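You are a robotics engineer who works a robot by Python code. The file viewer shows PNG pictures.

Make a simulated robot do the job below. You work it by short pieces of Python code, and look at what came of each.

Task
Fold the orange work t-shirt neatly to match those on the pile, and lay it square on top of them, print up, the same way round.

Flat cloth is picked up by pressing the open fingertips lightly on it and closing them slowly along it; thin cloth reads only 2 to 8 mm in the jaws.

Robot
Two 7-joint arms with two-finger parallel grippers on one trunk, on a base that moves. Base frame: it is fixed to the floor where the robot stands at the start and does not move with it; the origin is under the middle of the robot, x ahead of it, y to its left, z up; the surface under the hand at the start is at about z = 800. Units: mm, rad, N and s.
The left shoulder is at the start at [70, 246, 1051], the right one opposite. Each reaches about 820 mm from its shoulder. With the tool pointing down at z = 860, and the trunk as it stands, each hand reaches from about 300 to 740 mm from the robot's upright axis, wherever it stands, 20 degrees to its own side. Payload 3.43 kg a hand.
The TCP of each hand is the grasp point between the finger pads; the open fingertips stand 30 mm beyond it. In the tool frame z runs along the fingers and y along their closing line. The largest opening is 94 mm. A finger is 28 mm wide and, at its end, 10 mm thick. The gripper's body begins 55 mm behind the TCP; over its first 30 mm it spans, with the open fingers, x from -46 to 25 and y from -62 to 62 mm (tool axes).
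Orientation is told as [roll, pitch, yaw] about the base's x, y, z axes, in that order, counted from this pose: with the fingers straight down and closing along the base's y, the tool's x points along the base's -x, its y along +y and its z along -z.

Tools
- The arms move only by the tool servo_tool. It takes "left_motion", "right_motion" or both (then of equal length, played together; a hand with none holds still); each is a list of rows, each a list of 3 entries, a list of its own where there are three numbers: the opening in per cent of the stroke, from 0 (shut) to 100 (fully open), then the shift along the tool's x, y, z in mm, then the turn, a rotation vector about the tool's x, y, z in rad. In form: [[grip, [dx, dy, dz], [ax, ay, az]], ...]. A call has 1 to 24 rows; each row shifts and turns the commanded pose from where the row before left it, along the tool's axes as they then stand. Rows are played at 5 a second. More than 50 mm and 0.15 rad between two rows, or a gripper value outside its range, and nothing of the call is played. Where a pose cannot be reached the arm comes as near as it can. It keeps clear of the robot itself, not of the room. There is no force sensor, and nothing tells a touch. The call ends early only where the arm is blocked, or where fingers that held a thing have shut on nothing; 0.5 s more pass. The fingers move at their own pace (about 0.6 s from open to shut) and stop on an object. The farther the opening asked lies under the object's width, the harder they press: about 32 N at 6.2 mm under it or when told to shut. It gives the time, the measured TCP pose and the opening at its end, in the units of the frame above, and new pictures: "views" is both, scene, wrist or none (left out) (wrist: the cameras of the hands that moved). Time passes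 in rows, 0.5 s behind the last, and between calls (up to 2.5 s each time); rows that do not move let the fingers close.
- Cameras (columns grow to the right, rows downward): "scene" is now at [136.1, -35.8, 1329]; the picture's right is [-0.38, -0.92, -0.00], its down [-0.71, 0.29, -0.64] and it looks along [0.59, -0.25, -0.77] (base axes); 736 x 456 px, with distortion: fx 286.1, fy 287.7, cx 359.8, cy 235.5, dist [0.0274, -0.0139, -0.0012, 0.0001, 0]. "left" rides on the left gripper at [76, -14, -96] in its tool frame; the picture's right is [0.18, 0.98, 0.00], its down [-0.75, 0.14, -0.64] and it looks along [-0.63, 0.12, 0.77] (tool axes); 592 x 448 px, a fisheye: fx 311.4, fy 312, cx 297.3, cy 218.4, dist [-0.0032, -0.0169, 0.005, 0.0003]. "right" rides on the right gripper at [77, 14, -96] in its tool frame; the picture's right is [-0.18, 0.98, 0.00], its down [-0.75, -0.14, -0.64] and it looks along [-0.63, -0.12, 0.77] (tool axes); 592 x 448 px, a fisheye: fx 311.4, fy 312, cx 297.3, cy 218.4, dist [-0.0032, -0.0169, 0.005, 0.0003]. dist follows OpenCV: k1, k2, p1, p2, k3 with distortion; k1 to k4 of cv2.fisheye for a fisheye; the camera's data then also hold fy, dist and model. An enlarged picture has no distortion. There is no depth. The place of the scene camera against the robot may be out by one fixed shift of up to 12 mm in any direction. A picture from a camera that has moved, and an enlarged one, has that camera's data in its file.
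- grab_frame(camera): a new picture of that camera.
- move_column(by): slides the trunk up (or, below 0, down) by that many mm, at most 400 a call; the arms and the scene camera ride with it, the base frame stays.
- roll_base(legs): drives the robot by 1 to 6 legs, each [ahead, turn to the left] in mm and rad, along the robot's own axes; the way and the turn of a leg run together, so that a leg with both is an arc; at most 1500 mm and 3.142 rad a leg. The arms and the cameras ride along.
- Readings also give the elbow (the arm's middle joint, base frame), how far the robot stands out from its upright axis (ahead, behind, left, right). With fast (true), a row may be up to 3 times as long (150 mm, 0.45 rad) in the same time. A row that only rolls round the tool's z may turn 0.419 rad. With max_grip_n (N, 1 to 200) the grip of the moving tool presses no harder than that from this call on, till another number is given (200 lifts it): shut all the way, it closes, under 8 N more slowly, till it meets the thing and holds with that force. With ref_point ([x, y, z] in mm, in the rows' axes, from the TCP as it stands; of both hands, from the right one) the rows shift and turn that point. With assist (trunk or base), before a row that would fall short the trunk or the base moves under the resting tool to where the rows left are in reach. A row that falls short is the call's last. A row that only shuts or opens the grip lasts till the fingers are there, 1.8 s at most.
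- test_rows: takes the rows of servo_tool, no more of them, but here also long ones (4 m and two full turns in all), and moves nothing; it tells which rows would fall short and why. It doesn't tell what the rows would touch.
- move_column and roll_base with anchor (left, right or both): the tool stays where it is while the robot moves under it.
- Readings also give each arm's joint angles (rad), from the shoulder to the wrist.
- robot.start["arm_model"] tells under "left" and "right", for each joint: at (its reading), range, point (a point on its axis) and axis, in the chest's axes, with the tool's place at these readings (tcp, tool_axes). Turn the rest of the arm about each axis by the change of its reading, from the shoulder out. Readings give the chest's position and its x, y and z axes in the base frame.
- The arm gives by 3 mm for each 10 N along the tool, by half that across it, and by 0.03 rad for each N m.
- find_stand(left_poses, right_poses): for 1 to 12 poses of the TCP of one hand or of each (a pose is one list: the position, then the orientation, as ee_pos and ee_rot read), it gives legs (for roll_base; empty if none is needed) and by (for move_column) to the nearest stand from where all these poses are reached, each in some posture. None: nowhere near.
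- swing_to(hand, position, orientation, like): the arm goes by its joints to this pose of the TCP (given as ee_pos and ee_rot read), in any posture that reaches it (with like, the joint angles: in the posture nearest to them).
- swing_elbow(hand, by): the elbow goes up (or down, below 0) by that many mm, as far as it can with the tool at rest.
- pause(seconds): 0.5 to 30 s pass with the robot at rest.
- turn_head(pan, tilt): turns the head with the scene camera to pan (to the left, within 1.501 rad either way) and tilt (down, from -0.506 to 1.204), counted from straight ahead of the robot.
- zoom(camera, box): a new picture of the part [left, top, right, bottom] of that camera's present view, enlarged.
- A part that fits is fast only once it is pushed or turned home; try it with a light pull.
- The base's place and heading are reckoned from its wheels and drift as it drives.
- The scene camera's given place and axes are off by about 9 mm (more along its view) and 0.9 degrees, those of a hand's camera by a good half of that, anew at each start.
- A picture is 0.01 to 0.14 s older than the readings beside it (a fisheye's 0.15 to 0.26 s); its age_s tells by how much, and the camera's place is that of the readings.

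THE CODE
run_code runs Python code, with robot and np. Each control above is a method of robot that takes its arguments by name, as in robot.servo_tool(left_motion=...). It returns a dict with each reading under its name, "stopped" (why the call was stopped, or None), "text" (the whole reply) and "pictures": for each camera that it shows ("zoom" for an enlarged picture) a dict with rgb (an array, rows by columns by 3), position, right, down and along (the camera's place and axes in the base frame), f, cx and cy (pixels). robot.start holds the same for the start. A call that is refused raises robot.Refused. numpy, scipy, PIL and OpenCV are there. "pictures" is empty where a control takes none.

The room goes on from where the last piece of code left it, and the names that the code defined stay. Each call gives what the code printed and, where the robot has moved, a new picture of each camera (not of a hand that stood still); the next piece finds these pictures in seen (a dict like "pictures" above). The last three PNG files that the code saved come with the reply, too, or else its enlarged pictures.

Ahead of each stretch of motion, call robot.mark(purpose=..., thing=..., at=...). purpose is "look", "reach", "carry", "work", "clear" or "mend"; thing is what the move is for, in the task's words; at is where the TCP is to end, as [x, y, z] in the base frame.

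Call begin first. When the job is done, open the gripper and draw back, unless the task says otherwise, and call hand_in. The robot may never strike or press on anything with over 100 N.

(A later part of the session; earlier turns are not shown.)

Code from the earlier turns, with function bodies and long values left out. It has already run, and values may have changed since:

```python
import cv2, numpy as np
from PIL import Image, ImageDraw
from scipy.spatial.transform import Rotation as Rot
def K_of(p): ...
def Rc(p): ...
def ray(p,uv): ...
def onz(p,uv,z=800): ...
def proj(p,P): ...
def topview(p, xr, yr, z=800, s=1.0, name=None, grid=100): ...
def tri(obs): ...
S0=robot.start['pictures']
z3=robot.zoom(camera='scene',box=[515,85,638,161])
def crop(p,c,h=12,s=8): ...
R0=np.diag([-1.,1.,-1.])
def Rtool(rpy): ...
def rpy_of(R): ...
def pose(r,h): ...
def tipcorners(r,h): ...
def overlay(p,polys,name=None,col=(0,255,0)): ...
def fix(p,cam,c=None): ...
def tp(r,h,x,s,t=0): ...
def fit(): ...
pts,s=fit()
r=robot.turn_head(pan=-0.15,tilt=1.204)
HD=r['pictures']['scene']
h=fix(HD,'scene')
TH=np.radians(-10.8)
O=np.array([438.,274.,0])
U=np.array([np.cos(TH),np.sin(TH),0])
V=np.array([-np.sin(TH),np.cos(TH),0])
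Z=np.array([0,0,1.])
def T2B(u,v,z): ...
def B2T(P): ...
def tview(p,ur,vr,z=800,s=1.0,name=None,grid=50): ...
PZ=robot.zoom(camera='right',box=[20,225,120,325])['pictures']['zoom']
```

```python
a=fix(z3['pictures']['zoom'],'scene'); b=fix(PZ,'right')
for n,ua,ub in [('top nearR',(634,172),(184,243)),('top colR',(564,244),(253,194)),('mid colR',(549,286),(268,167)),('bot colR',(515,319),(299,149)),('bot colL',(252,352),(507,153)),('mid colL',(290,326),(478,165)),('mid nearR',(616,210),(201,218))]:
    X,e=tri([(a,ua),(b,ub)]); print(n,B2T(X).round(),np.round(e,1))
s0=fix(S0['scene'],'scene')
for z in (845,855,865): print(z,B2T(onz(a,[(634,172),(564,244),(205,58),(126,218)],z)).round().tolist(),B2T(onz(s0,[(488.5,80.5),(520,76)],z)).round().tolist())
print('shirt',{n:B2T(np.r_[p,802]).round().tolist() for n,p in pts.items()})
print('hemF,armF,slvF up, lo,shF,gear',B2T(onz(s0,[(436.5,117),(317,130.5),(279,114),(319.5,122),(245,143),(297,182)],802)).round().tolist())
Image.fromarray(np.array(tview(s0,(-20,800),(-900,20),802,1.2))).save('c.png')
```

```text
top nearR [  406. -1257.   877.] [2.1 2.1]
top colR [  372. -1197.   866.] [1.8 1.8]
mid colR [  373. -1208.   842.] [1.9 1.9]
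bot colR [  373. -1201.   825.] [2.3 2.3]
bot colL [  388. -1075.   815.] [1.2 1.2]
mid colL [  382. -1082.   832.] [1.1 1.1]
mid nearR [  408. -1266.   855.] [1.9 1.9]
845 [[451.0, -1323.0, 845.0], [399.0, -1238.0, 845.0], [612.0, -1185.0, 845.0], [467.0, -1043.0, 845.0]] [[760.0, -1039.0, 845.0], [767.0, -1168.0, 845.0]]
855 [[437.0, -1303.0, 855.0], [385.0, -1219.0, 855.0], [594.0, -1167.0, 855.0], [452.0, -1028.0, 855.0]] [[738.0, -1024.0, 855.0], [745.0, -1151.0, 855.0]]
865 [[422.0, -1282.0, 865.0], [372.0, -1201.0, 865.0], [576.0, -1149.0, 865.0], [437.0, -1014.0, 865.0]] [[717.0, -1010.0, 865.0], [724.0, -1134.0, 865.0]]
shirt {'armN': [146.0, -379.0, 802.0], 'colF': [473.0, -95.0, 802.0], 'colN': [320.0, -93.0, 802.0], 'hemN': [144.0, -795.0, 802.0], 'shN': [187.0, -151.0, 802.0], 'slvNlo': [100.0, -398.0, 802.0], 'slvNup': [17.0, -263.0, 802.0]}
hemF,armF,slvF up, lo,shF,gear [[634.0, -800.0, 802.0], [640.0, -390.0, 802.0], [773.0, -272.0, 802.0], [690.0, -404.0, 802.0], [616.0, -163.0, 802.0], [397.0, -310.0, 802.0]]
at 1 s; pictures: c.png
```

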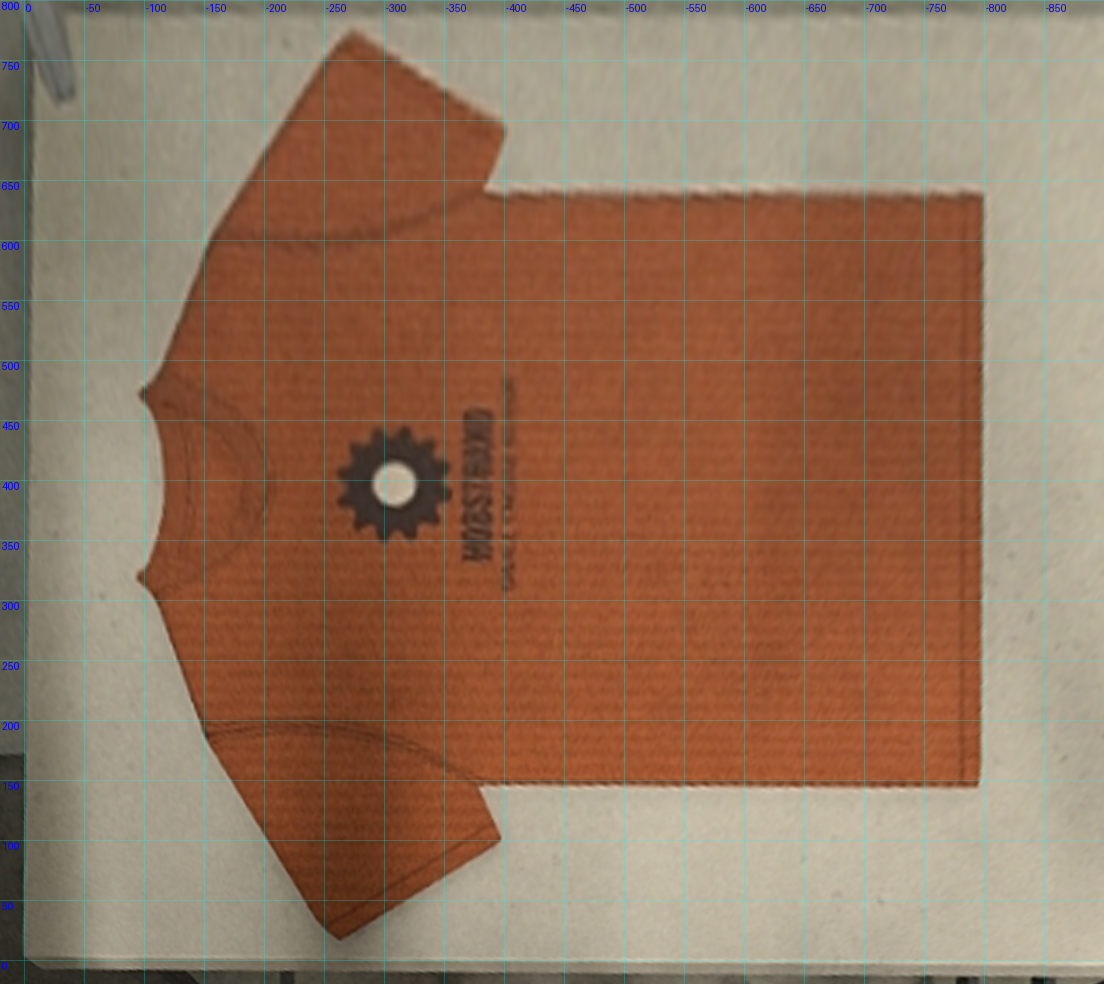

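```python
from scipy.spatial.transform import Slerp
def Rz(a): return Rot.from_rotvec([0,0,a]).as_matrix()
def Rt(yaw,tilt=0,az=0):
    # yaw (deg) against the table; tilt (deg): fingers lean toward azimuth az (deg, 0=+u)
    d=Rz(TH+np.radians(az))@np.array([1.,0,0]); ax=np.cross(d,Z)
    return Rot.from_rotvec(ax*np.radians(tilt)).as_matrix()@Rz(TH+np.radians(yaw))@R0
def tip(u,v,z,R): return (T2B(u,v,z)-30*R[:,2],R)   # pose of the TCP whose fingertips are at (u,v,z)
def mkrows(p0,poses,grips):
    rows=[];p,R=p0
    for (q,S),g in zip(poses,grips):
        rows.append([float(np.clip(g,0,100)),[float(x) for x in R.T@(q-p)],[float(x) for x in Rot.from_matrix(R.T@S).as_rotvec()]]); p,R=q,S
    return rows
CMD={h:pose(r,h) for h in('left','right')}; GR={'left':100.,'right':100.}
LAST=r
def basepose(r):
    x,y,a=r['robot x, y, heading']; return np.array([x,y,0.]),a
def as_if(P,stand,dz=0):
    # pose P seen from stand=(u,v,heading deg vs table), moved to the present stand
    b,a=basepose(LAST); M=Rz(a)@Rz(TH+np.radians(stand[2])).T
    return (b+M@(P[0]-T2B(stand[0],stand[1],0))-dz*Z,M@P[1])
def test(L=None,Rr=None,stand=None,dz=0):
    kw={}
    for h,P in(('left',L),('right',Rr)):
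        if P is not None:
            if stand is not None: P=[as_if(p,stand,dz) for p in P]
            kw[h+'_motion']=mkrows(CMD[h],P,[GR[h]]*len(P))
    t=robot.test_rows(**kw); print(t['text']); return t
print(Rt(0,45)[:,2],B2T(basepose(r)[0]))
def st1(h):
    yaw,v=(-90,-147) if h=='left' else (90,-776)
    return [tip(254,v,900,Rt(yaw)),tip(254,v,800,Rt(yaw)),tip(254,v,1000,Rt(yaw,30)),tip(230,v,1340,Rt(yaw,70)),tip(490,v,1075,Rt(yaw,60)),tip(200,v,815,Rt(yaw,45))]
t=test(st1('left'),st1('right'),stand=(-245,-340,0))
print(t.keys())
```

```text
[ 0.69458198 -0.1324986  -0.70710678] [-377.82335771 -351.5234848     0.        ]
left hand would fall short: row 6 (row 6: joint 4 at its end (1 is at the shoulder); short by 29.0 mm and 0.017 rad; the last pose is in reach with the trunk moved by 50.0 mm; with assist the robot looks for a place from which the rows are in reach)
dict_keys(['stopped', 'text', 'left hand would fall short', 'pictures'])
at 1 s; pictures: scene
```

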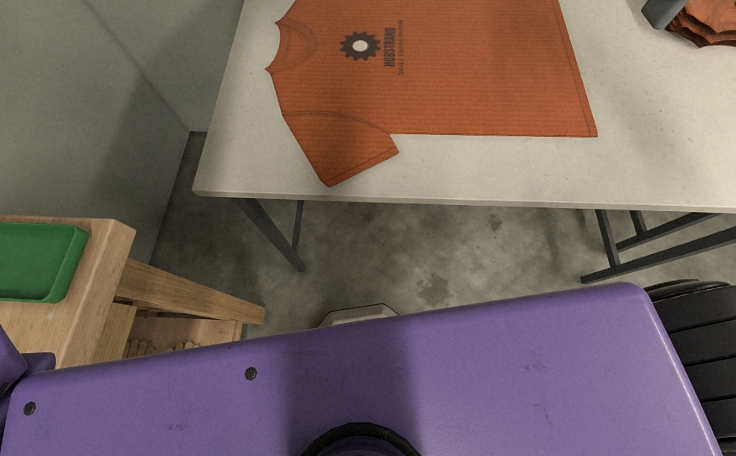

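```python
def st1(h,u0=230):
    yaw,v=(-90,-147) if h=='left' else (90,-776)
    return [tip(254,v,900,Rt(yaw)),tip(254,v,800,Rt(yaw)),tip(254,v,1000,Rt(yaw,30)),tip(u0+30,v,1340,Rt(yaw,70)),tip(u0+290,v,1075,Rt(yaw,60)),tip(u0,v,815,Rt(yaw,45)),tip(u0-60,v,880,Rt(yaw,35))]
for stand,dz in [((-245,-340,0),100),((-270,-340,0),100),((-270,-340,0),50),((-290,-340,0),100),((-270,-340,0),0)]:
    print(stand,dz); t=test(st1('left'),st1('right'),stand=stand,dz=dz)
```

```text
(-245, -340, 0) 100
left hand would fall short: row 7 (row 7: joint 4 at its end (1 is at the shoulder); short by 15.0 mm and 0.035 rad; the last pose is in reach with the trunk moved by 50.0 mm; with assist the robot looks for a place from which the rows are in reach)
(-270, -340, 0) 100
every row is in reach
(-270, -340, 0) 50
every row is in reach
(-290, -340, 0) 100
every row is in reach
(-270, -340, 0) 0
left hand would fall short: row 7 (row 7: joint 4 at its end (1 is at the shoulder); short by 7.0 mm and 0.0 rad; the last pose is in reach with the trunk moved by -50.0 mm; with assist the robot looks for a place from which the rows are in reach)
at 1 s; pictures: scene
```

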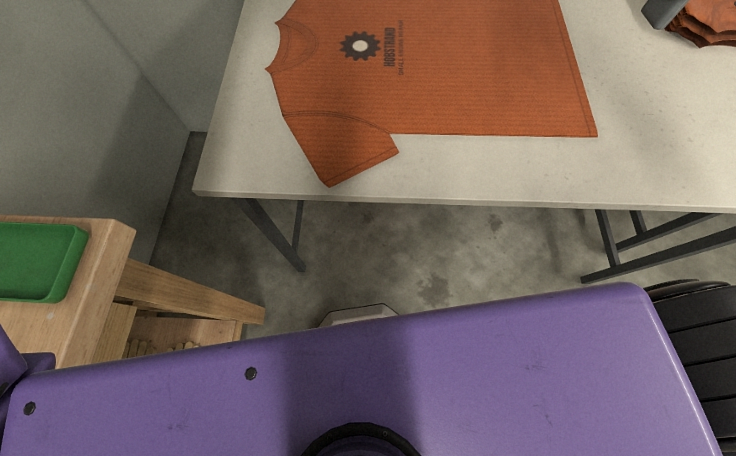

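```python
robot.mark(purpose='reach',thing='orange t-shirt',at=T2B(254,-147,830).tolist())
r=robot.roll_base(legs=[[105,float(TH)]]); print(r['stopped'])
r=robot.move_column(by=100); print(r['stopped'])
r=robot.turn_head(pan=-0.3,tilt=0.87); print(r['text'])
LAST=r; CMD={h:pose(r,h) for h in('left','right')}
S1=r['pictures']['scene']; s1=fix(S1,'scene')
print(B2T(basepose(r)[0]))
tview(s1,(-20,820),(-1400,20),802,1.0,'c.png')
Z1=robot.zoom(camera='scene',box=[470,40,640,170])
```

```text
None
None
clock: 5.8
left_ee_pos: [683.4, -43.2, 1226.4]
left_ee_rot: [0.0, 0.002, -0.188]
left_opening: 94.0
left_joint angles: [2.492, -0.154, 0.354, 0.833, 0.581, -2.026, 1.042]
left_elbow: [401.0, 129.0, 1361.0]
right_ee_pos: [388.6, -447.0, 1225.9]
right_ee_rot: [-0.002, -0.003, -0.189]
right_opening: 94.0
right_joint angles: [2.958, 1.295, 0.845, 1.897, 0.236, -2.85, 1.887]
right_elbow: [114.0, -539.0, 1246.0]
trunk travel left (down, up): [-731.0, 109.0]
robot x, y, heading: [106.4, -10.2, -0.189]
stands out: [630.0, 270.0, 310.0, 590.0]
chest position: [105.3, -9.7, 1150.8]
chest axes: [[0.9823, -0.1873, -0.0001], [0.1873, 0.9823, 0.0002], [0.0001, -0.0002, 1.0]]
head pan, tilt: [-0.3, 0.869]
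[-272.47268274 -341.30168057    0.        ]
at 6 s; pictures: scene, right, left, c.png
```

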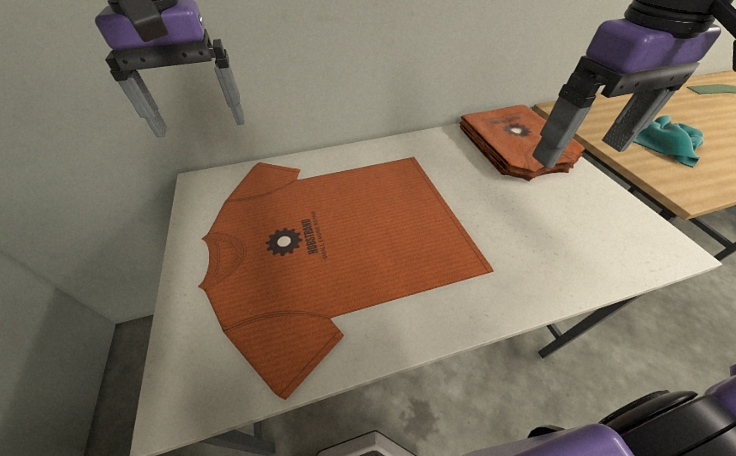

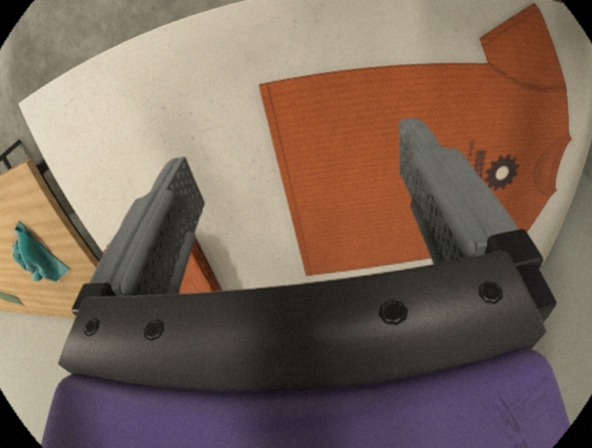

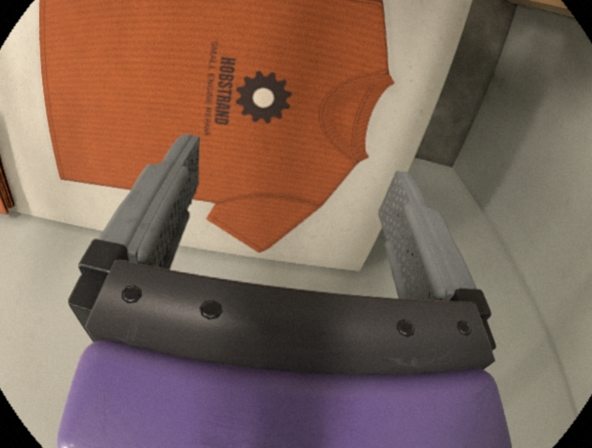

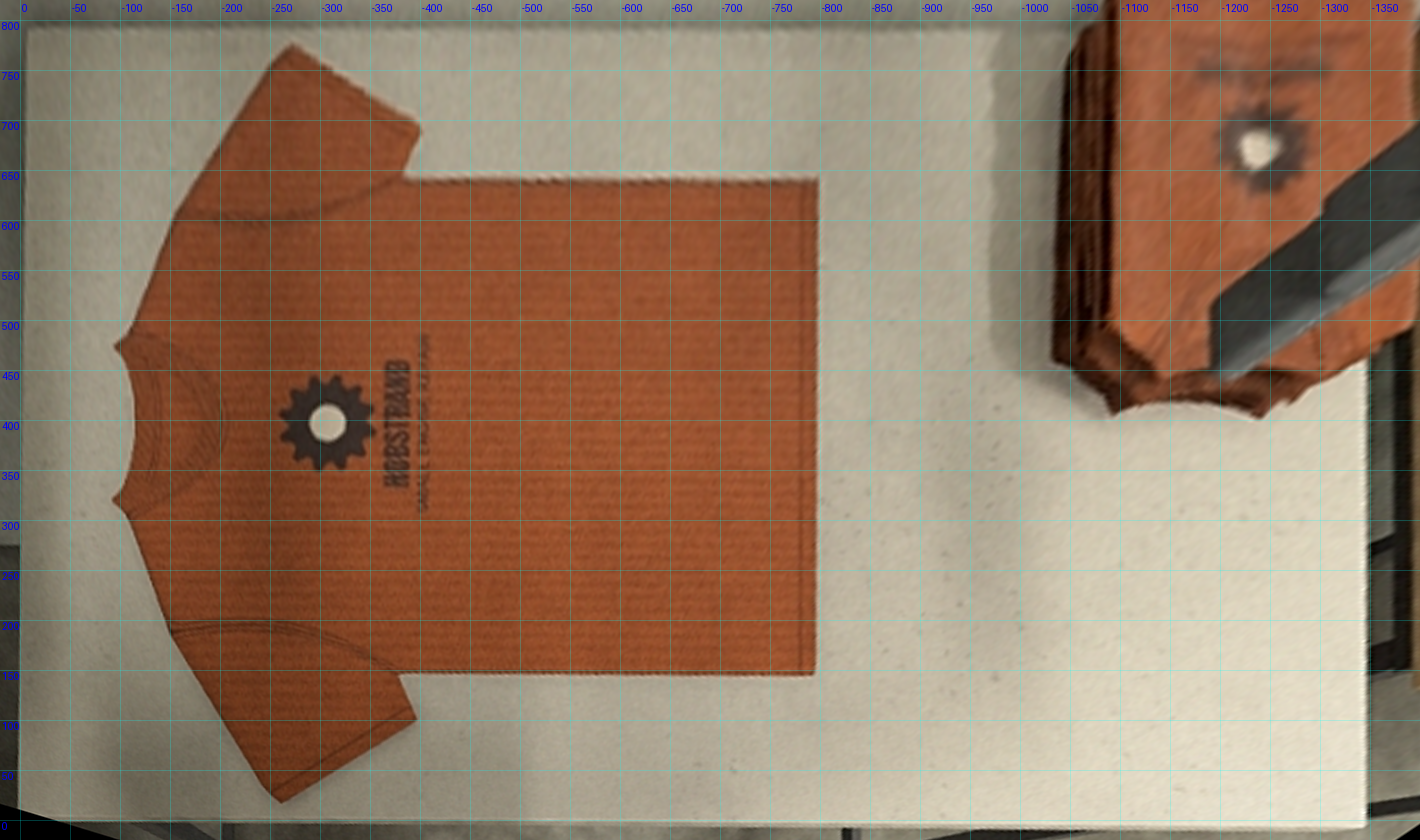

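```python
P1=robot.zoom(camera='scene',box=[452,95,598,186])['pictures']['zoom']
Image.fromarray(P1['rgb']).resize((1472,int(P1['rgb'].shape[0]*2)),Image.LANCZOS).save('a.png')
Image.fromarray(np.hstack([tview(fix(P1,'scene'),(330,830),(-1380,-980),z,1.6) for z in (803,855)])).save('c.png')
```

```text
at 6 s; pictures: a.png, c.png
```

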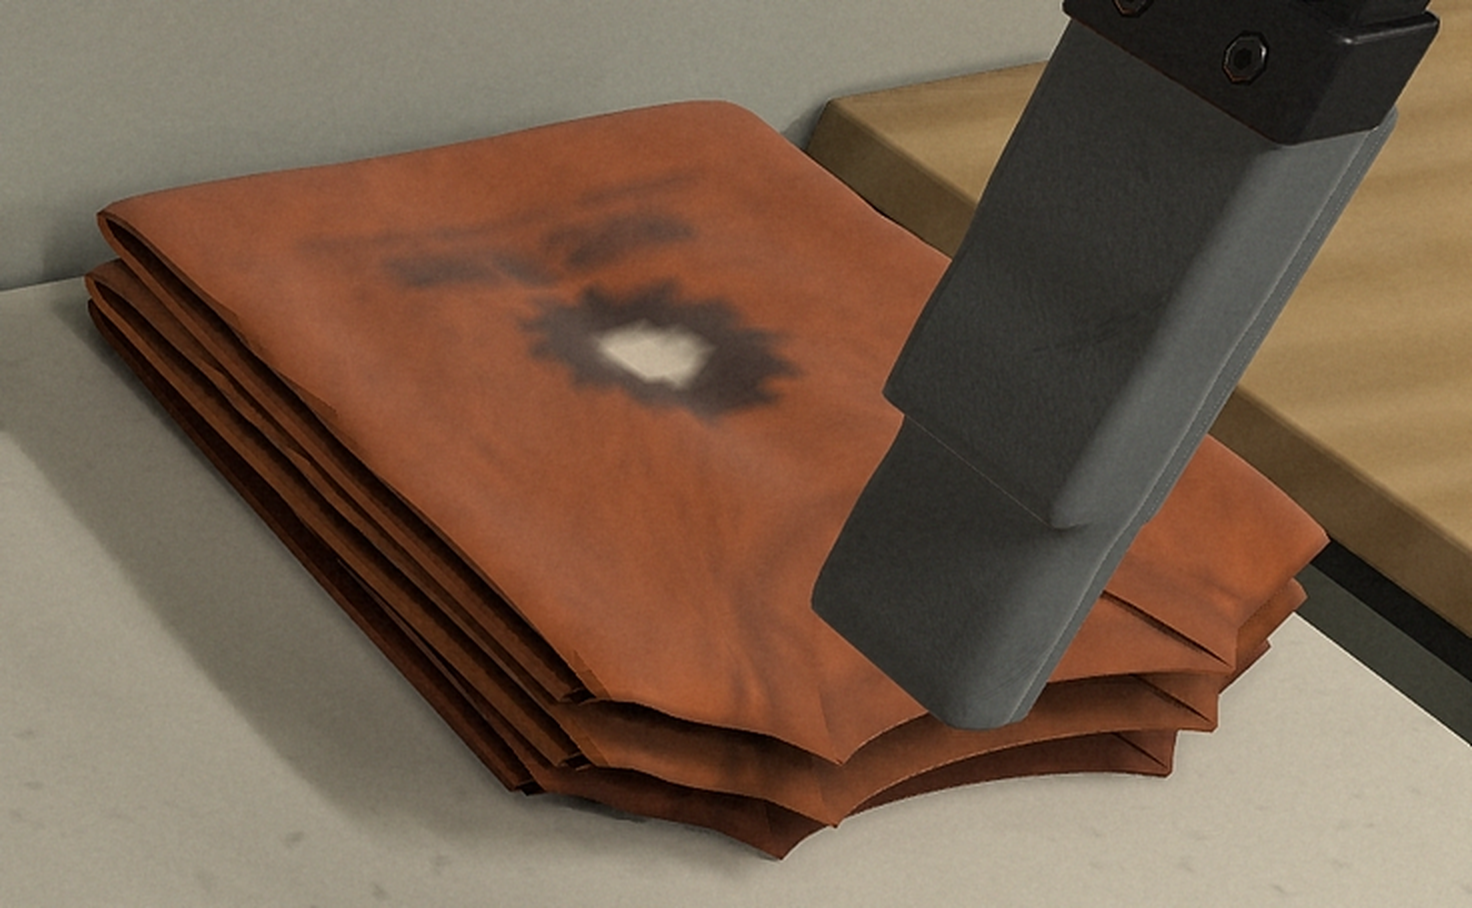

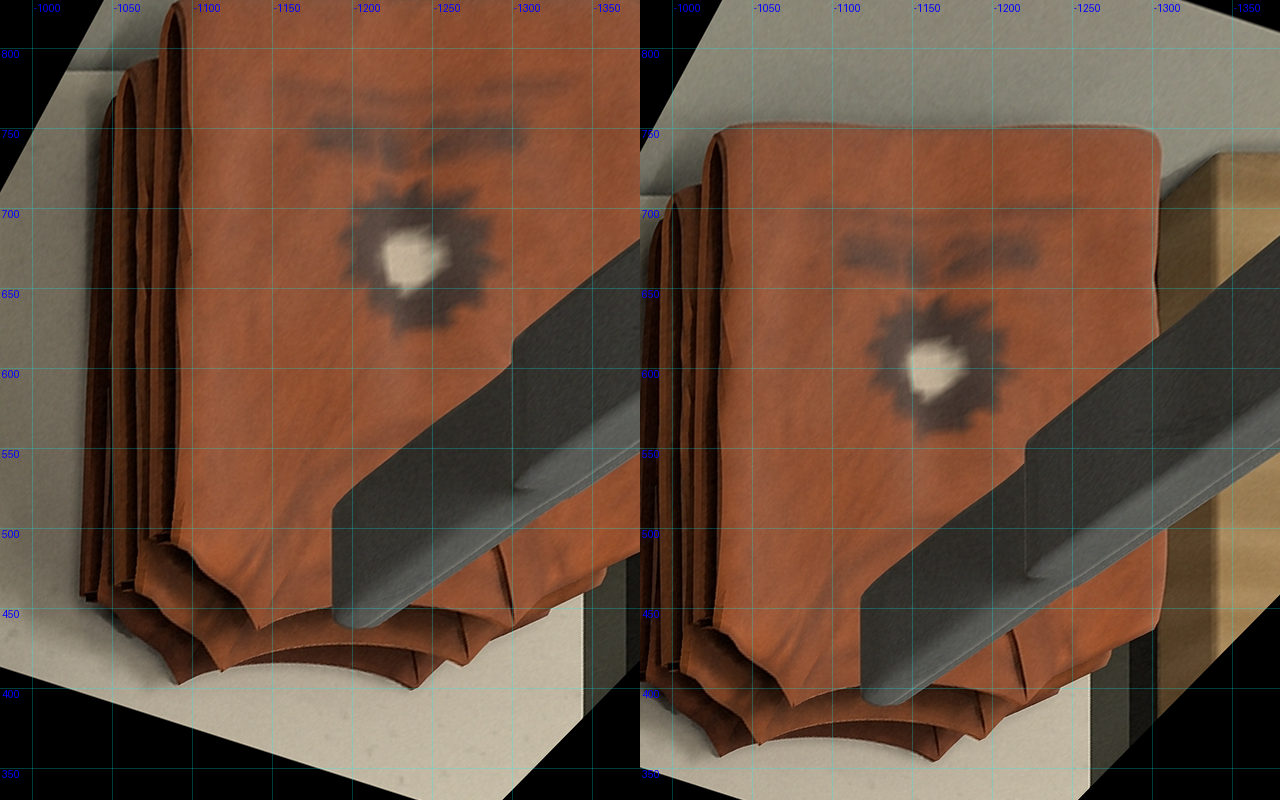

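```python
def lerp(A,B,t):
    return (A[0]+(B[0]-A[0])*t, Rot.from_rotvec(Rot.from_matrix(B[1]@A[1].T).as_rotvec()*t).as_matrix()@A[1])
def seg(A,B,n,ease=0.0):
    ts=np.arange(1,n+1)/n; ts=(1-ease)*ts+ease*(0.5-0.5*np.cos(np.pi*ts))
    return [lerp(A,B,t) for t in ts]
def tippos(P): return B2T(P[0]+30*P[1][:,2])
def report(r):
    for h in('left','right'):
        p,R=pose(r,h)
        print(h,'tip',tippos((p,R)).round(1),'meas-cmd',((p-CMD[h][0])@np.array([U,V,Z]).T).round(1),'rot err',Rot.from_matrix(R@CMD[h][1].T).as_rotvec().round(3),'open',r[h+'_opening'],'elbow',B2T(r[h+'_elbow']).round(),'q',r[h+'_joint angles'])
    print('stopped',r['stopped'],'clock',r['clock'],'chest z',r['chest position'][2])
def run(L=None,Rr=None,gL=None,gR=None,views='none',dry=False,quiet=False,**kw):
    global LAST
    k={}
    for h,P,g in(('left',L,gL),('right',Rr,gR)):
        if P is None: continue
        g=[GR[h]]*len(P) if g is None else ([g]*len(P) if np.isscalar(g) else list(g))
        k[h+'_motion']=mkrows(CMD[h],P,g)
    if dry:
        for h,rows in k.items(): print(h,len(rows),'max step',round(max(np.linalg.norm(x[1]) for x in rows),1),round(max(np.linalg.norm(x[2]) for x in rows),3))
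        print(robot.test_rows(**k)['text']); return
    r=robot.servo_tool(views=views,**k,**kw); LAST=r
    for h,P in(('left',L),('right',Rr)):
        if P is not None:
            CMD[h]=P[-1]; GR[h]=k[h+'_motion'][-1][0]
    if r['stopped'] or 'short' in r['text']: print(r['text'])
    if not quiet: report(r)
    return r
pc=lambda mm: mm/94*100
GL=(257,-149); GRt=(250,-775)
L=seg(CMD['left'],tip(*GL,850,Rt(-90)),14,0.3); Rr=seg(CMD['right'],tip(*GRt,850,Rt(90)),14,0.3)
g=np.linspace(100,pc(60),14)
run(L,Rr,g,g,dry=True)
robot.mark(purpose='reach',thing='orange t-shirt: near fold line at shoulder and hem',at=T2B(*GL,830).tolist())
r=run(L,Rr,g,g,views='both'); R2=r
```

```text
left_motion 14 max step 30.7 0.131
right_motion 14 max step 32.3 0.131
every row is in reach
left tip [ 256.7 -148.7  849.6] meas-cmd [-0.2  0.4 -0.4] rot err [-0.004  0.003 -0.002] open 60.0 elbow [  40.  -25. 1294.] q [2.196, 0.283, 0.4, 1.634, -0.49, -0.897, -0.747]
right tip [ 249.4 -774.6  850.1] meas-cmd [-0.6  0.3  0.1] rot err [ 0.004 -0.003  0.002] open 60.0 elbow [ -66. -843. 1164.] q [1.758, 1.168, 1.098, 1.504, -1.03, -1.515, -0.826]
stopped None clock 9.3 chest z 1151.7
at 9 s; pictures: scene, right, left
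```

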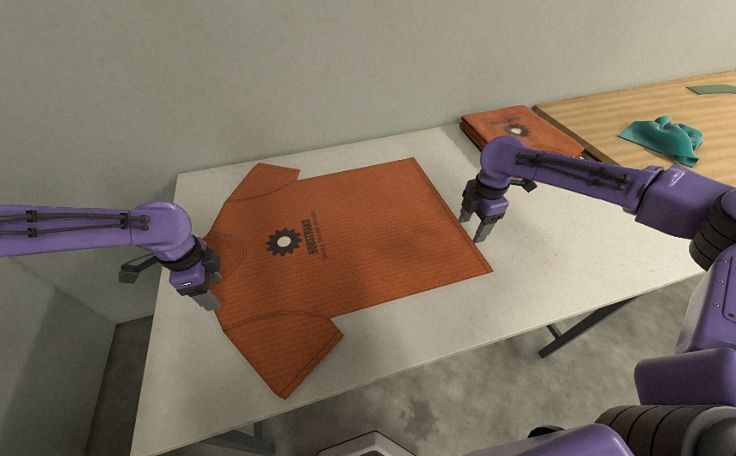

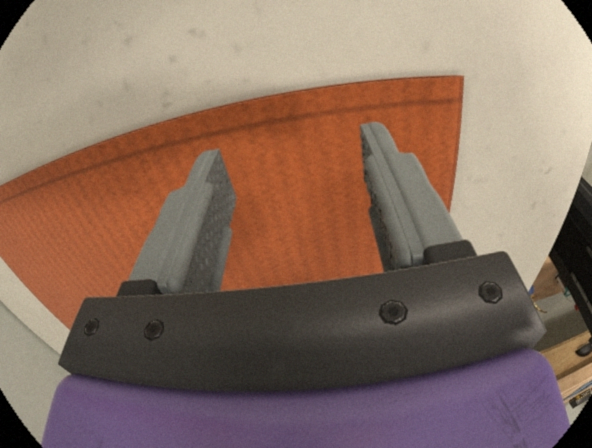

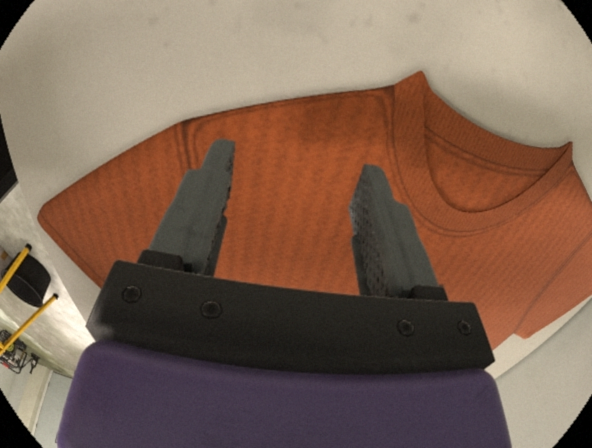

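```python
S2=R2['pictures']
for n,c,uv in [('hemN','right',(463.5,75.5)),('colN','left',(421.5,69.5)),('colF','left',(572,141.5)),('shN','left',(180,121)),('slvNup','left',(38,217))]:
    p=fix(S2[c],c); print(n,[B2T(onz(p,uv,z))[0].round(1).tolist() for z in (798,802,806)],B2T(np.r_[pts[n],802]).round(1))
A=tview(fix(S2['left'],'left'),(100,500),(-260,-60),803,2); B=tview(fix(S2['right'],'right'),(100,500),(-860,-660),803,2)
Image.fromarray(np.hstack([A,B])).save('c.png')
CZ=robot.zoom(camera='right',box=[470,130,592,380])['pictures']['zoom']
CZ2=robot.zoom(camera='left',box=[0,130,122,380])['pictures']['zoom']
def bright(im,g=0.5): return (255*(np.array(im)/255.)**g).astype(np.uint8)
Image.fromarray(np.hstack([bright(CZ['rgb']),bright(CZ2['rgb'])])).save('a.png')
```

```text
hemN [[144.3, -791.2, 798.0], [146.4, -792.4, 802.0], [148.5, -793.6, 806.0]] [ 144.5 -794.6  802. ]
colN [[320.3, -92.3, 798.0], [318.6, -91.8, 802.0], [316.8, -91.3, 806.0]] [320.3 -93.3 802. ]
colF [[477.6, -93.9, 798.0], [472.3, -93.4, 802.0], [467.0, -92.9, 806.0]] [473.2 -94.8 802. ]
shN [[182.5, -152.8, 798.0], [183.9, -151.0, 802.0], [185.2, -149.1, 806.0]] [ 187.5 -151.4  802. ]
slvNup [[16.1, -264.1, 798.0], [21.3, -259.7, 802.0], [26.4, -255.4, 806.0]] [  17.2 -263.2  802. ]
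at 9 s; pictures: c.png, a.png
```

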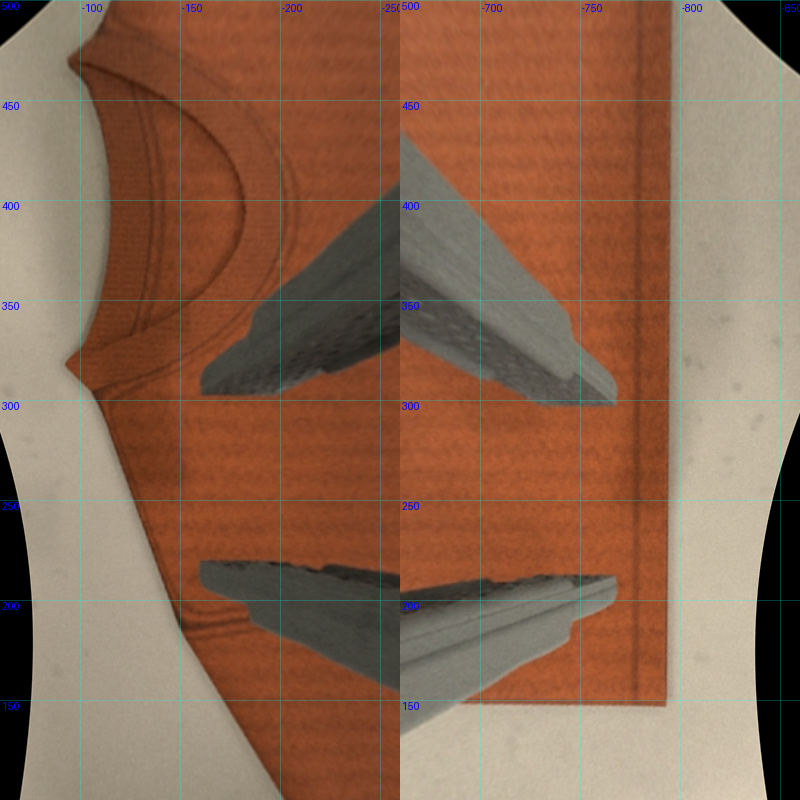

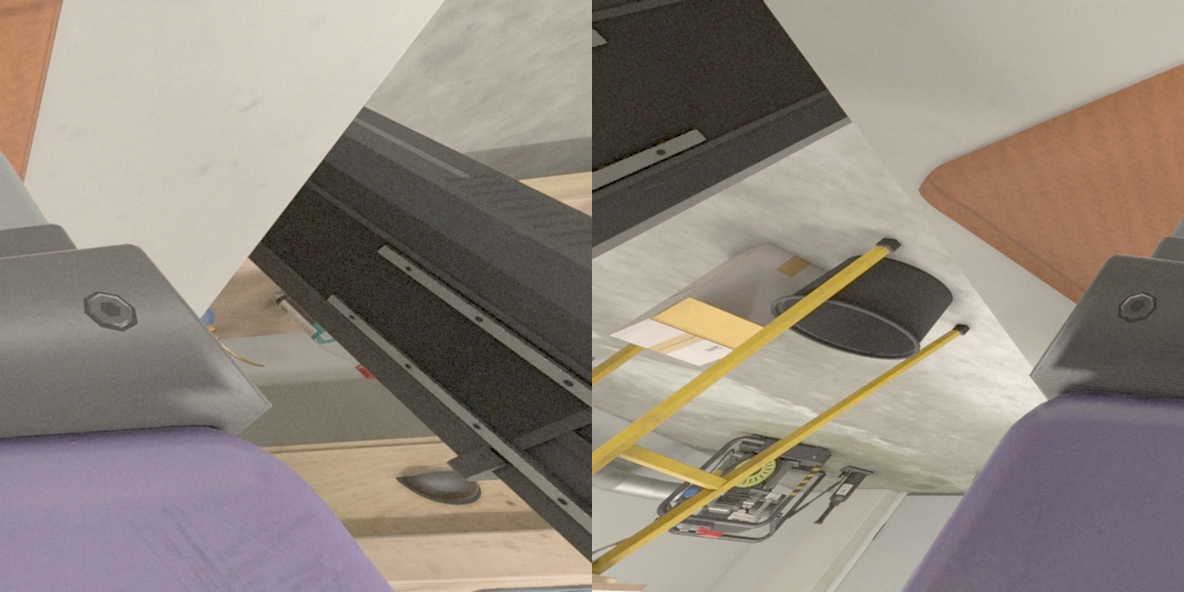

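```python
def B2R(P):
    b,a=basepose(LAST); return (np.array(P)-b)@Rz(a)
def line2d(p,uv):
    o=B2R(p['position']); b,a=basepose(LAST); d=ray(p,uv)@Rz(a); return o,d
cr=fix(CZ,'right'); cl=fix(CZ2,'left')
for nm,p,uvs in [('R far edge',cr,[(250,257),(420,425),(592,568)]),('R near front edge',cr,[(305,178),(592,360)]),('R back',cr,[(365,107),(592,225)]),('R rails',cr,[(380,250),(590,395),(332,300),(565,503)]),('L far edge',cl,[(258,122),(0,255)]),('L rail',cl,[(110,135),(0,185)])]:
    o,d=line2d(p,uvs)
    print(nm,o.round(),[[ (int(o[0]+x[0]*(y-o[1])/x[1]),int(o[2]+x[2]*(y-o[1])/x[1])) for y in(-100,-50,0,50,100)] for x in d])
```

```text
R far edge [ 508. -501.  968.] [[(123, 688), (75, 653), (27, 618), (-20, 583), (-68, 548)], [(128, 844), (80, 829), (33, 813), (-13, 798), (-61, 782)], [(118, 922), (69, 916), (20, 910), (-27, 905), (-76, 899)]]
R near front edge [ 508. -501.  968.] [[(-4, 591), (-68, 544), (-132, 497), (-196, 450), (-260, 402)], [(-15, 809), (-80, 789), (-146, 770), (-211, 750), (-276, 730)]]
R back [ 508. -501.  968.] [[(-163, 480), (-246, 419), (-330, 359), (-414, 298), (-497, 237)], [(-153, 694), (-235, 659), (-317, 625), (-400, 591), (-482, 557)]]
R rails [ 508. -501.  968.] [[(17, 696), (-43, 662), (-105, 628), (-166, 594), (-227, 560)], [(13, 832), (-48, 816), (-110, 799), (-172, 782), (-233, 765)], [(96, 742), (45, 714), (-5, 685), (-56, 657), (-108, 629)], [(96, 892), (45, 882), (-6, 873), (-57, 863), (-108, 854)]]
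L far edge [515. 271. 975.] [[(-64, 546), (13, 604), (92, 662), (170, 720), (248, 777)], [(-67, 752), (10, 782), (89, 812), (168, 842), (246, 872)]]
L rail [515. 271. 975.] [[(-154, 601), (-64, 651), (26, 701), (116, 752), (206, 802)], [(-151, 683), (-61, 722), (28, 761), (118, 801), (208, 840)]]
at 9 s; pictures: none, as the robot has not moved
```

```python
GL=(256,-149); GRt=(252,-775)
L=seg(CMD['left'],tip(*GL,798,Rt(-90)),5,1); Rr=seg(CMD['right'],tip(*GRt,798,Rt(90)),5,1)
r=run(L,Rr,views='wrist')
```

```text
left tip [ 256.7 -148.7  801.8] meas-cmd [0.6 0.4 3.8] rot err [-0.006 -0.003 -0.002] open 60.0 elbow [  57.  -34. 1265.] q [2.079, 0.248, 0.38, 1.58, -0.541, -0.798, -0.764]
right tip [ 251.8 -773.9  803.2] meas-cmd [-0.3  1.1  5.2] rot err [-0.001 -0.005 -0.   ] open 59.8 elbow [ -52. -836. 1148.] q [1.635, 1.119, 1.11, 1.436, -1.089, -1.386, -0.883]
stopped None clock 10.7 chest z 1151.6
at 11 s; pictures: scene, right, left
```

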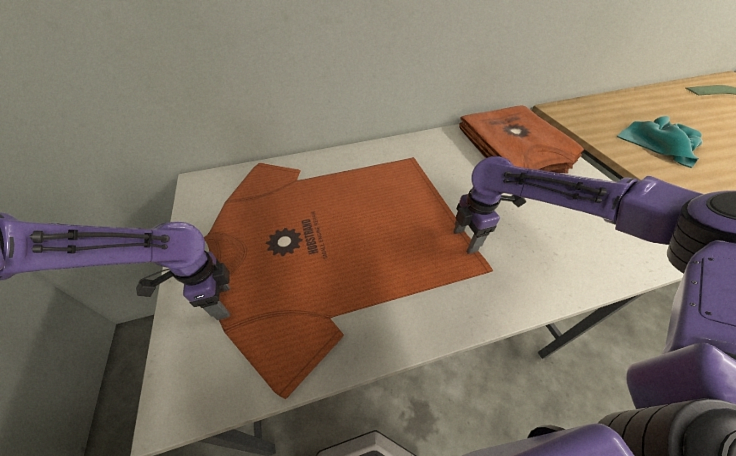

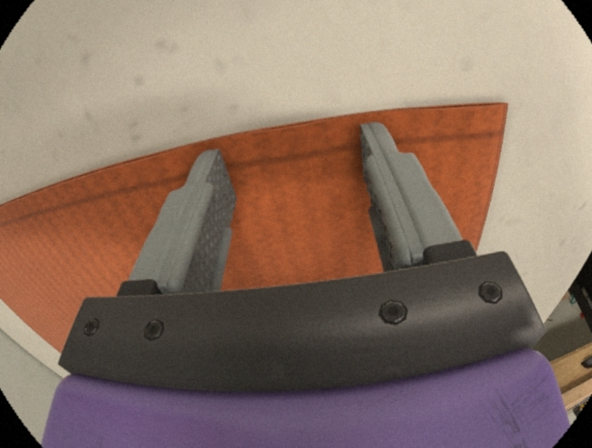

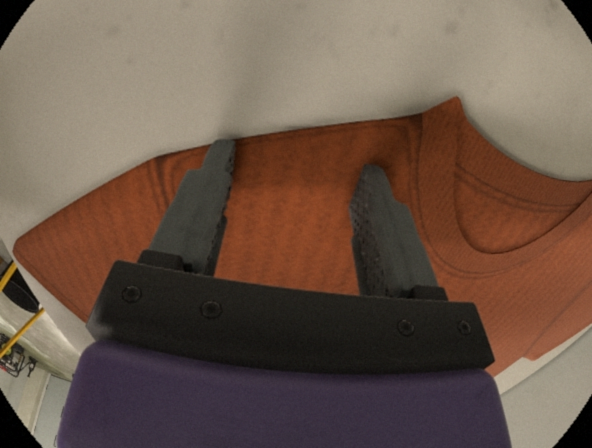

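```python
robot.mark(purpose='reach',thing='orange t-shirt: pinch at shoulder and hem',at=T2B(*GL,830).tolist())
PL=tip(*GL,800,Rt(-90)); PR=tip(*GRt,801.2,Rt(90))
g=[pc(x) for x in (60,55,50,45,40)]
r=run([PL]*5,[PR]*5,g,g,views='wrist')
```

```text
left tip [ 256.5 -149.6  802. ] meas-cmd [ 0.3 -0.6  2. ] rot err [-0.001 -0.007 -0.002] open 39.4 elbow [  57.  -36. 1267.] q [2.086, 0.241, 0.375, 1.588, -0.545, -0.791, -0.757]
right tip [ 251.9 -773.7  803.6] meas-cmd [-0.4  1.2  2.4] rot err [ 0.001 -0.007  0.002] open 38.4 elbow [ -54. -837. 1149.] q [1.641, 1.124, 1.107, 1.443, -1.091, -1.386, -0.883]
stopped None clock 12.5 chest z 1151.3
at 13 s; pictures: scene, right, left
```

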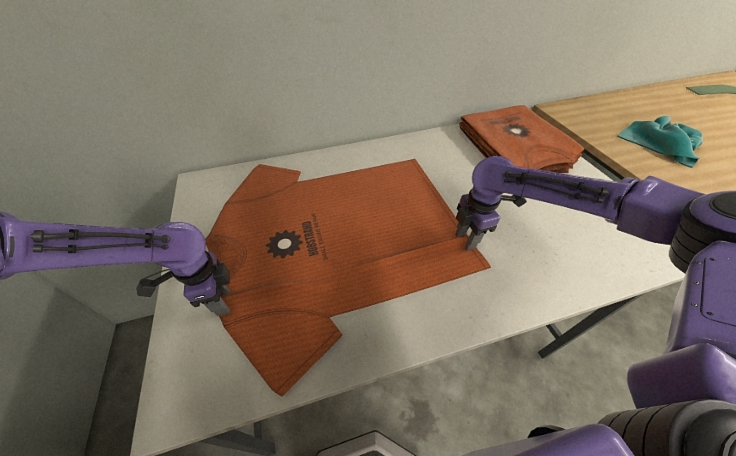

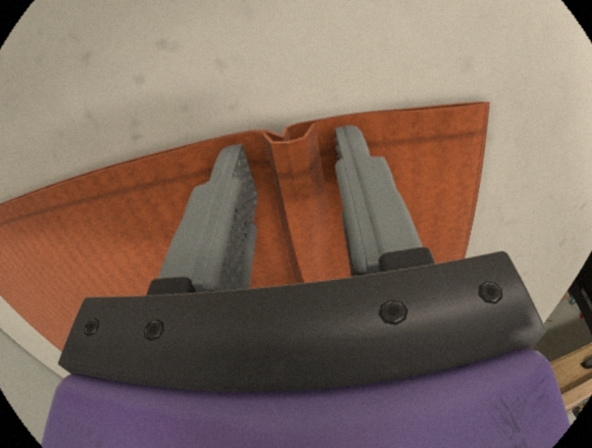

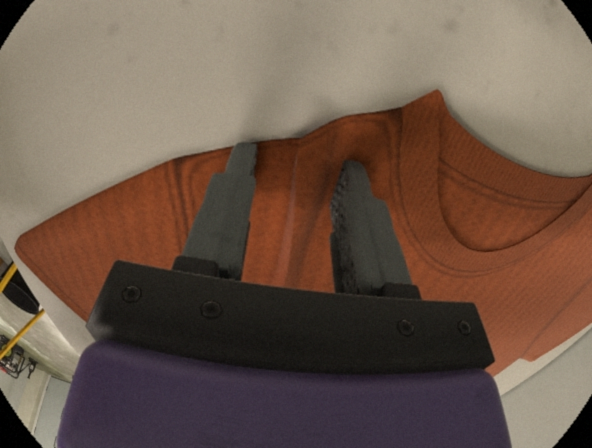

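```python
g=[pc(x) for x in (34,28,22,16,0,0,0)]
r=run([PL]*7,[PR]*7,g,g,views='none')
za=robot.zoom(camera='right',box=[230,90,350,210])['pictures']['zoom'];zb=robot.zoom(camera='left',box=[240,95,360,215])['pictures']['zoom']
Image.fromarray(np.hstack([bright(za['rgb'],.8),bright(zb['rgb'],.6)])).save('a.png')
```

```text
left tip [ 256.8 -149.4  802.1] meas-cmd [ 0.6 -0.4  2.1] rot err [-0.003 -0.004 -0.004] open 5.6 elbow [  57.  -35. 1266.] q [2.084, 0.244, 0.379, 1.585, -0.539, -0.798, -0.763]
right tip [ 252.1 -773.7  803.7] meas-cmd [-0.   1.1  2.5] rot err [ 0.004 -0.005  0.007] open 5.2 elbow [ -53. -836. 1149.] q [1.642, 1.121, 1.107, 1.438, -1.082, -1.388, -0.892]
stopped None clock 19.7 chest z 1151.2
at 20 s; pictures: scene, right, left, a.png
```

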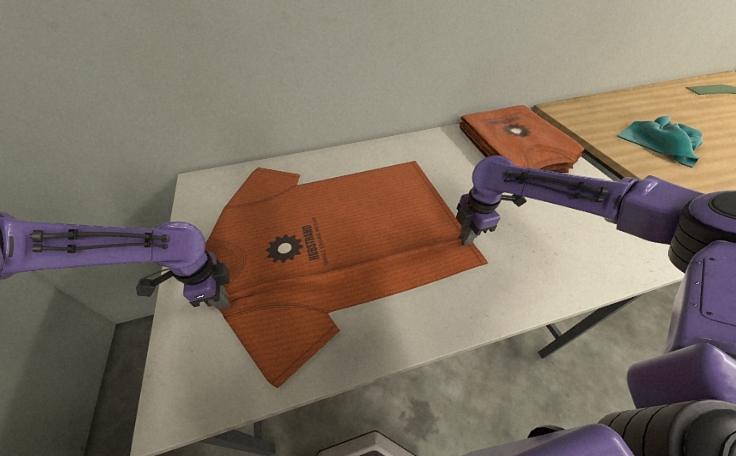

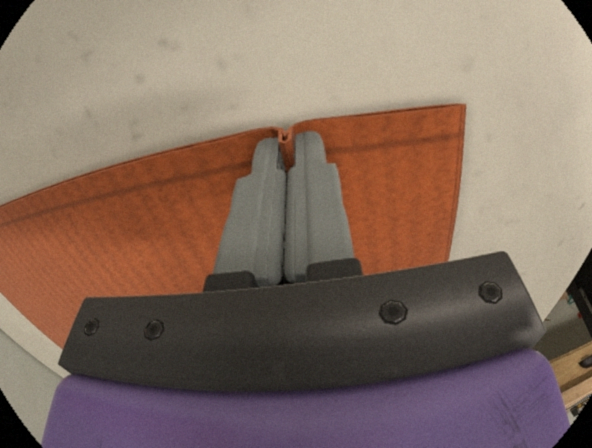

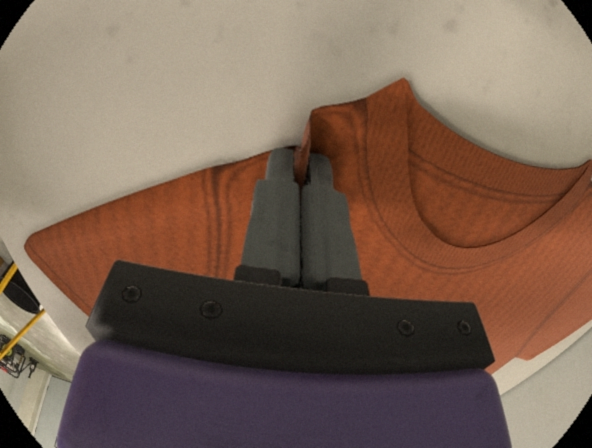

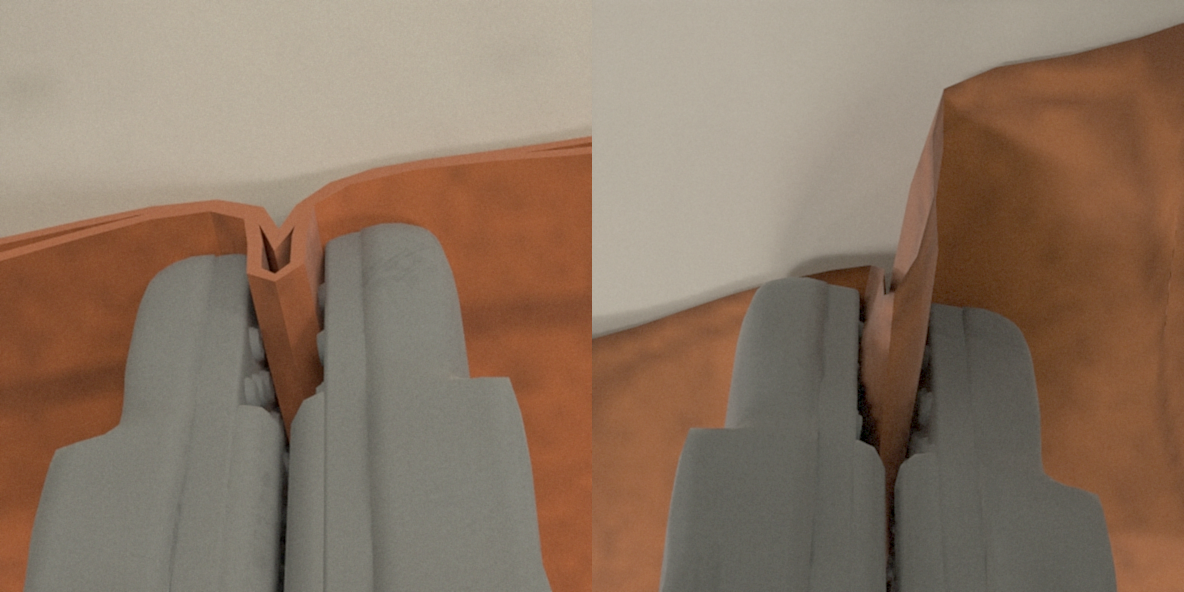

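```python
def pair(u,z,t,sp=0,du=0): return tip(u+2+du,-149+sp/2,z,Rt(-90,t)),tip(u-2-du,-775-sp/2,z,Rt(90,t))
def path(wps,ns,eases=None):
    L=[];Rr=[];a,b=CMD['left'],CMD['right']
    for i,((A,B),n) in enumerate(zip(wps,ns)):
        e=0 if eases is None else eases[i]
        L+=seg(a,A,n,e);Rr+=seg(b,B,n,e);a,b=A,B
    return L,Rr
L,Rr=path([pair(254,815,0),pair(270,1080,18,4)],[2,10],[0,0.4])
robot.mark(purpose='work',thing='orange t-shirt: lift by the near fold line',at=T2B(270,-149,1365).tolist())
r=run(L,Rr,views='both')
```

```text
left tip [ 271.8 -147.2 1079.4] meas-cmd [-0.3 -0.2 -0.6] rot err [-0.    -0.002 -0.002] open 5.2 elbow [ -80.   -4. 1399.] q [2.775, 0.358, 0.414, 1.813, -0.422, -1.042, -0.679]
right tip [ 267.7 -776.1 1080. ] meas-cmd [-0.2  0.9  0.1] rot err [0.001 0.003 0.002] open 4.8 elbow [-112. -859. 1199.] q [2.126, 1.307, 1.307, 1.655, -0.916, -1.864, -0.642]
stopped None clock 22.6 chest z 1151.2
at 23 s; pictures: scene, right, left
```

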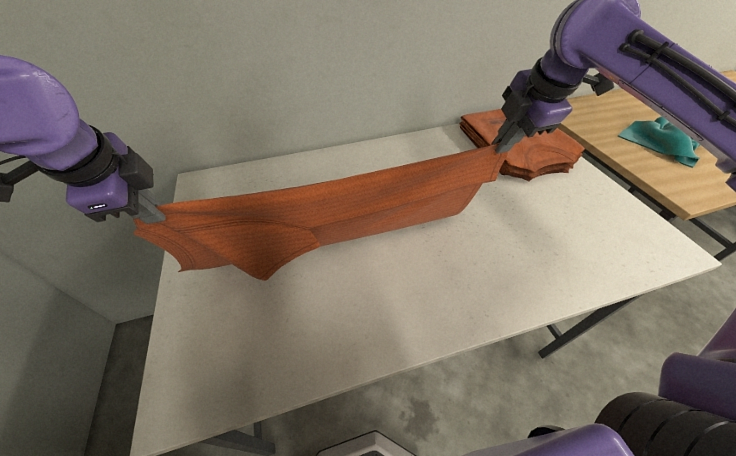

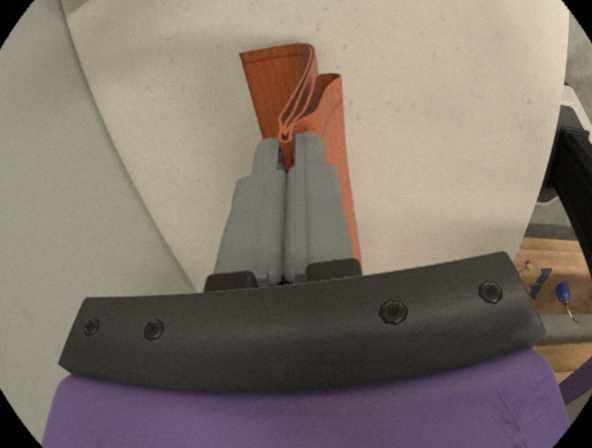

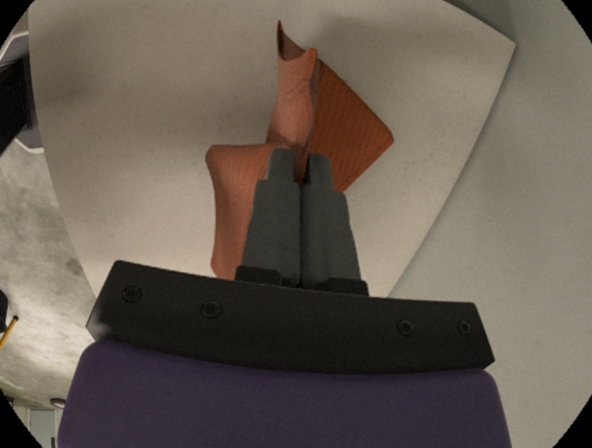

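```python
L,Rr=path([pair(275,1315,32,4)],[10],[0.6])
r=run(L,Rr,views='both')
za=robot.zoom(camera='right',box=[200,0,400,200])['pictures']['zoom'];zb=robot.zoom(camera='left',box=[190,0,390,200])['pictures']['zoom']
Image.fromarray(np.hstack([bright(za['rgb'],.8),bright(zb['rgb'],.6)])).save('a.png')
```

```text
left tip [ 276.6 -147.  1314.7] meas-cmd [-0.4  0.  -0.3] rot err [-0.002 -0.001  0.   ] open 5.2 elbow [ -99.   37. 1390.] q [2.798, 0.548, 0.895, 1.454, -0.469, -1.667, -0.412]
right tip [ 272.6 -776.5 1315.3] meas-cmd [-0.5  0.5  0.3] rot err [-0.001 -0.003 -0.   ] open 4.8 elbow [ -91. -824. 1278.] q [2.44, 1.051, 1.431, 1.286, -0.714, -2.154, -0.588]
stopped None clock 26.5 chest z 1151.7
at 27 s; pictures: scene, right, left, a.png
```

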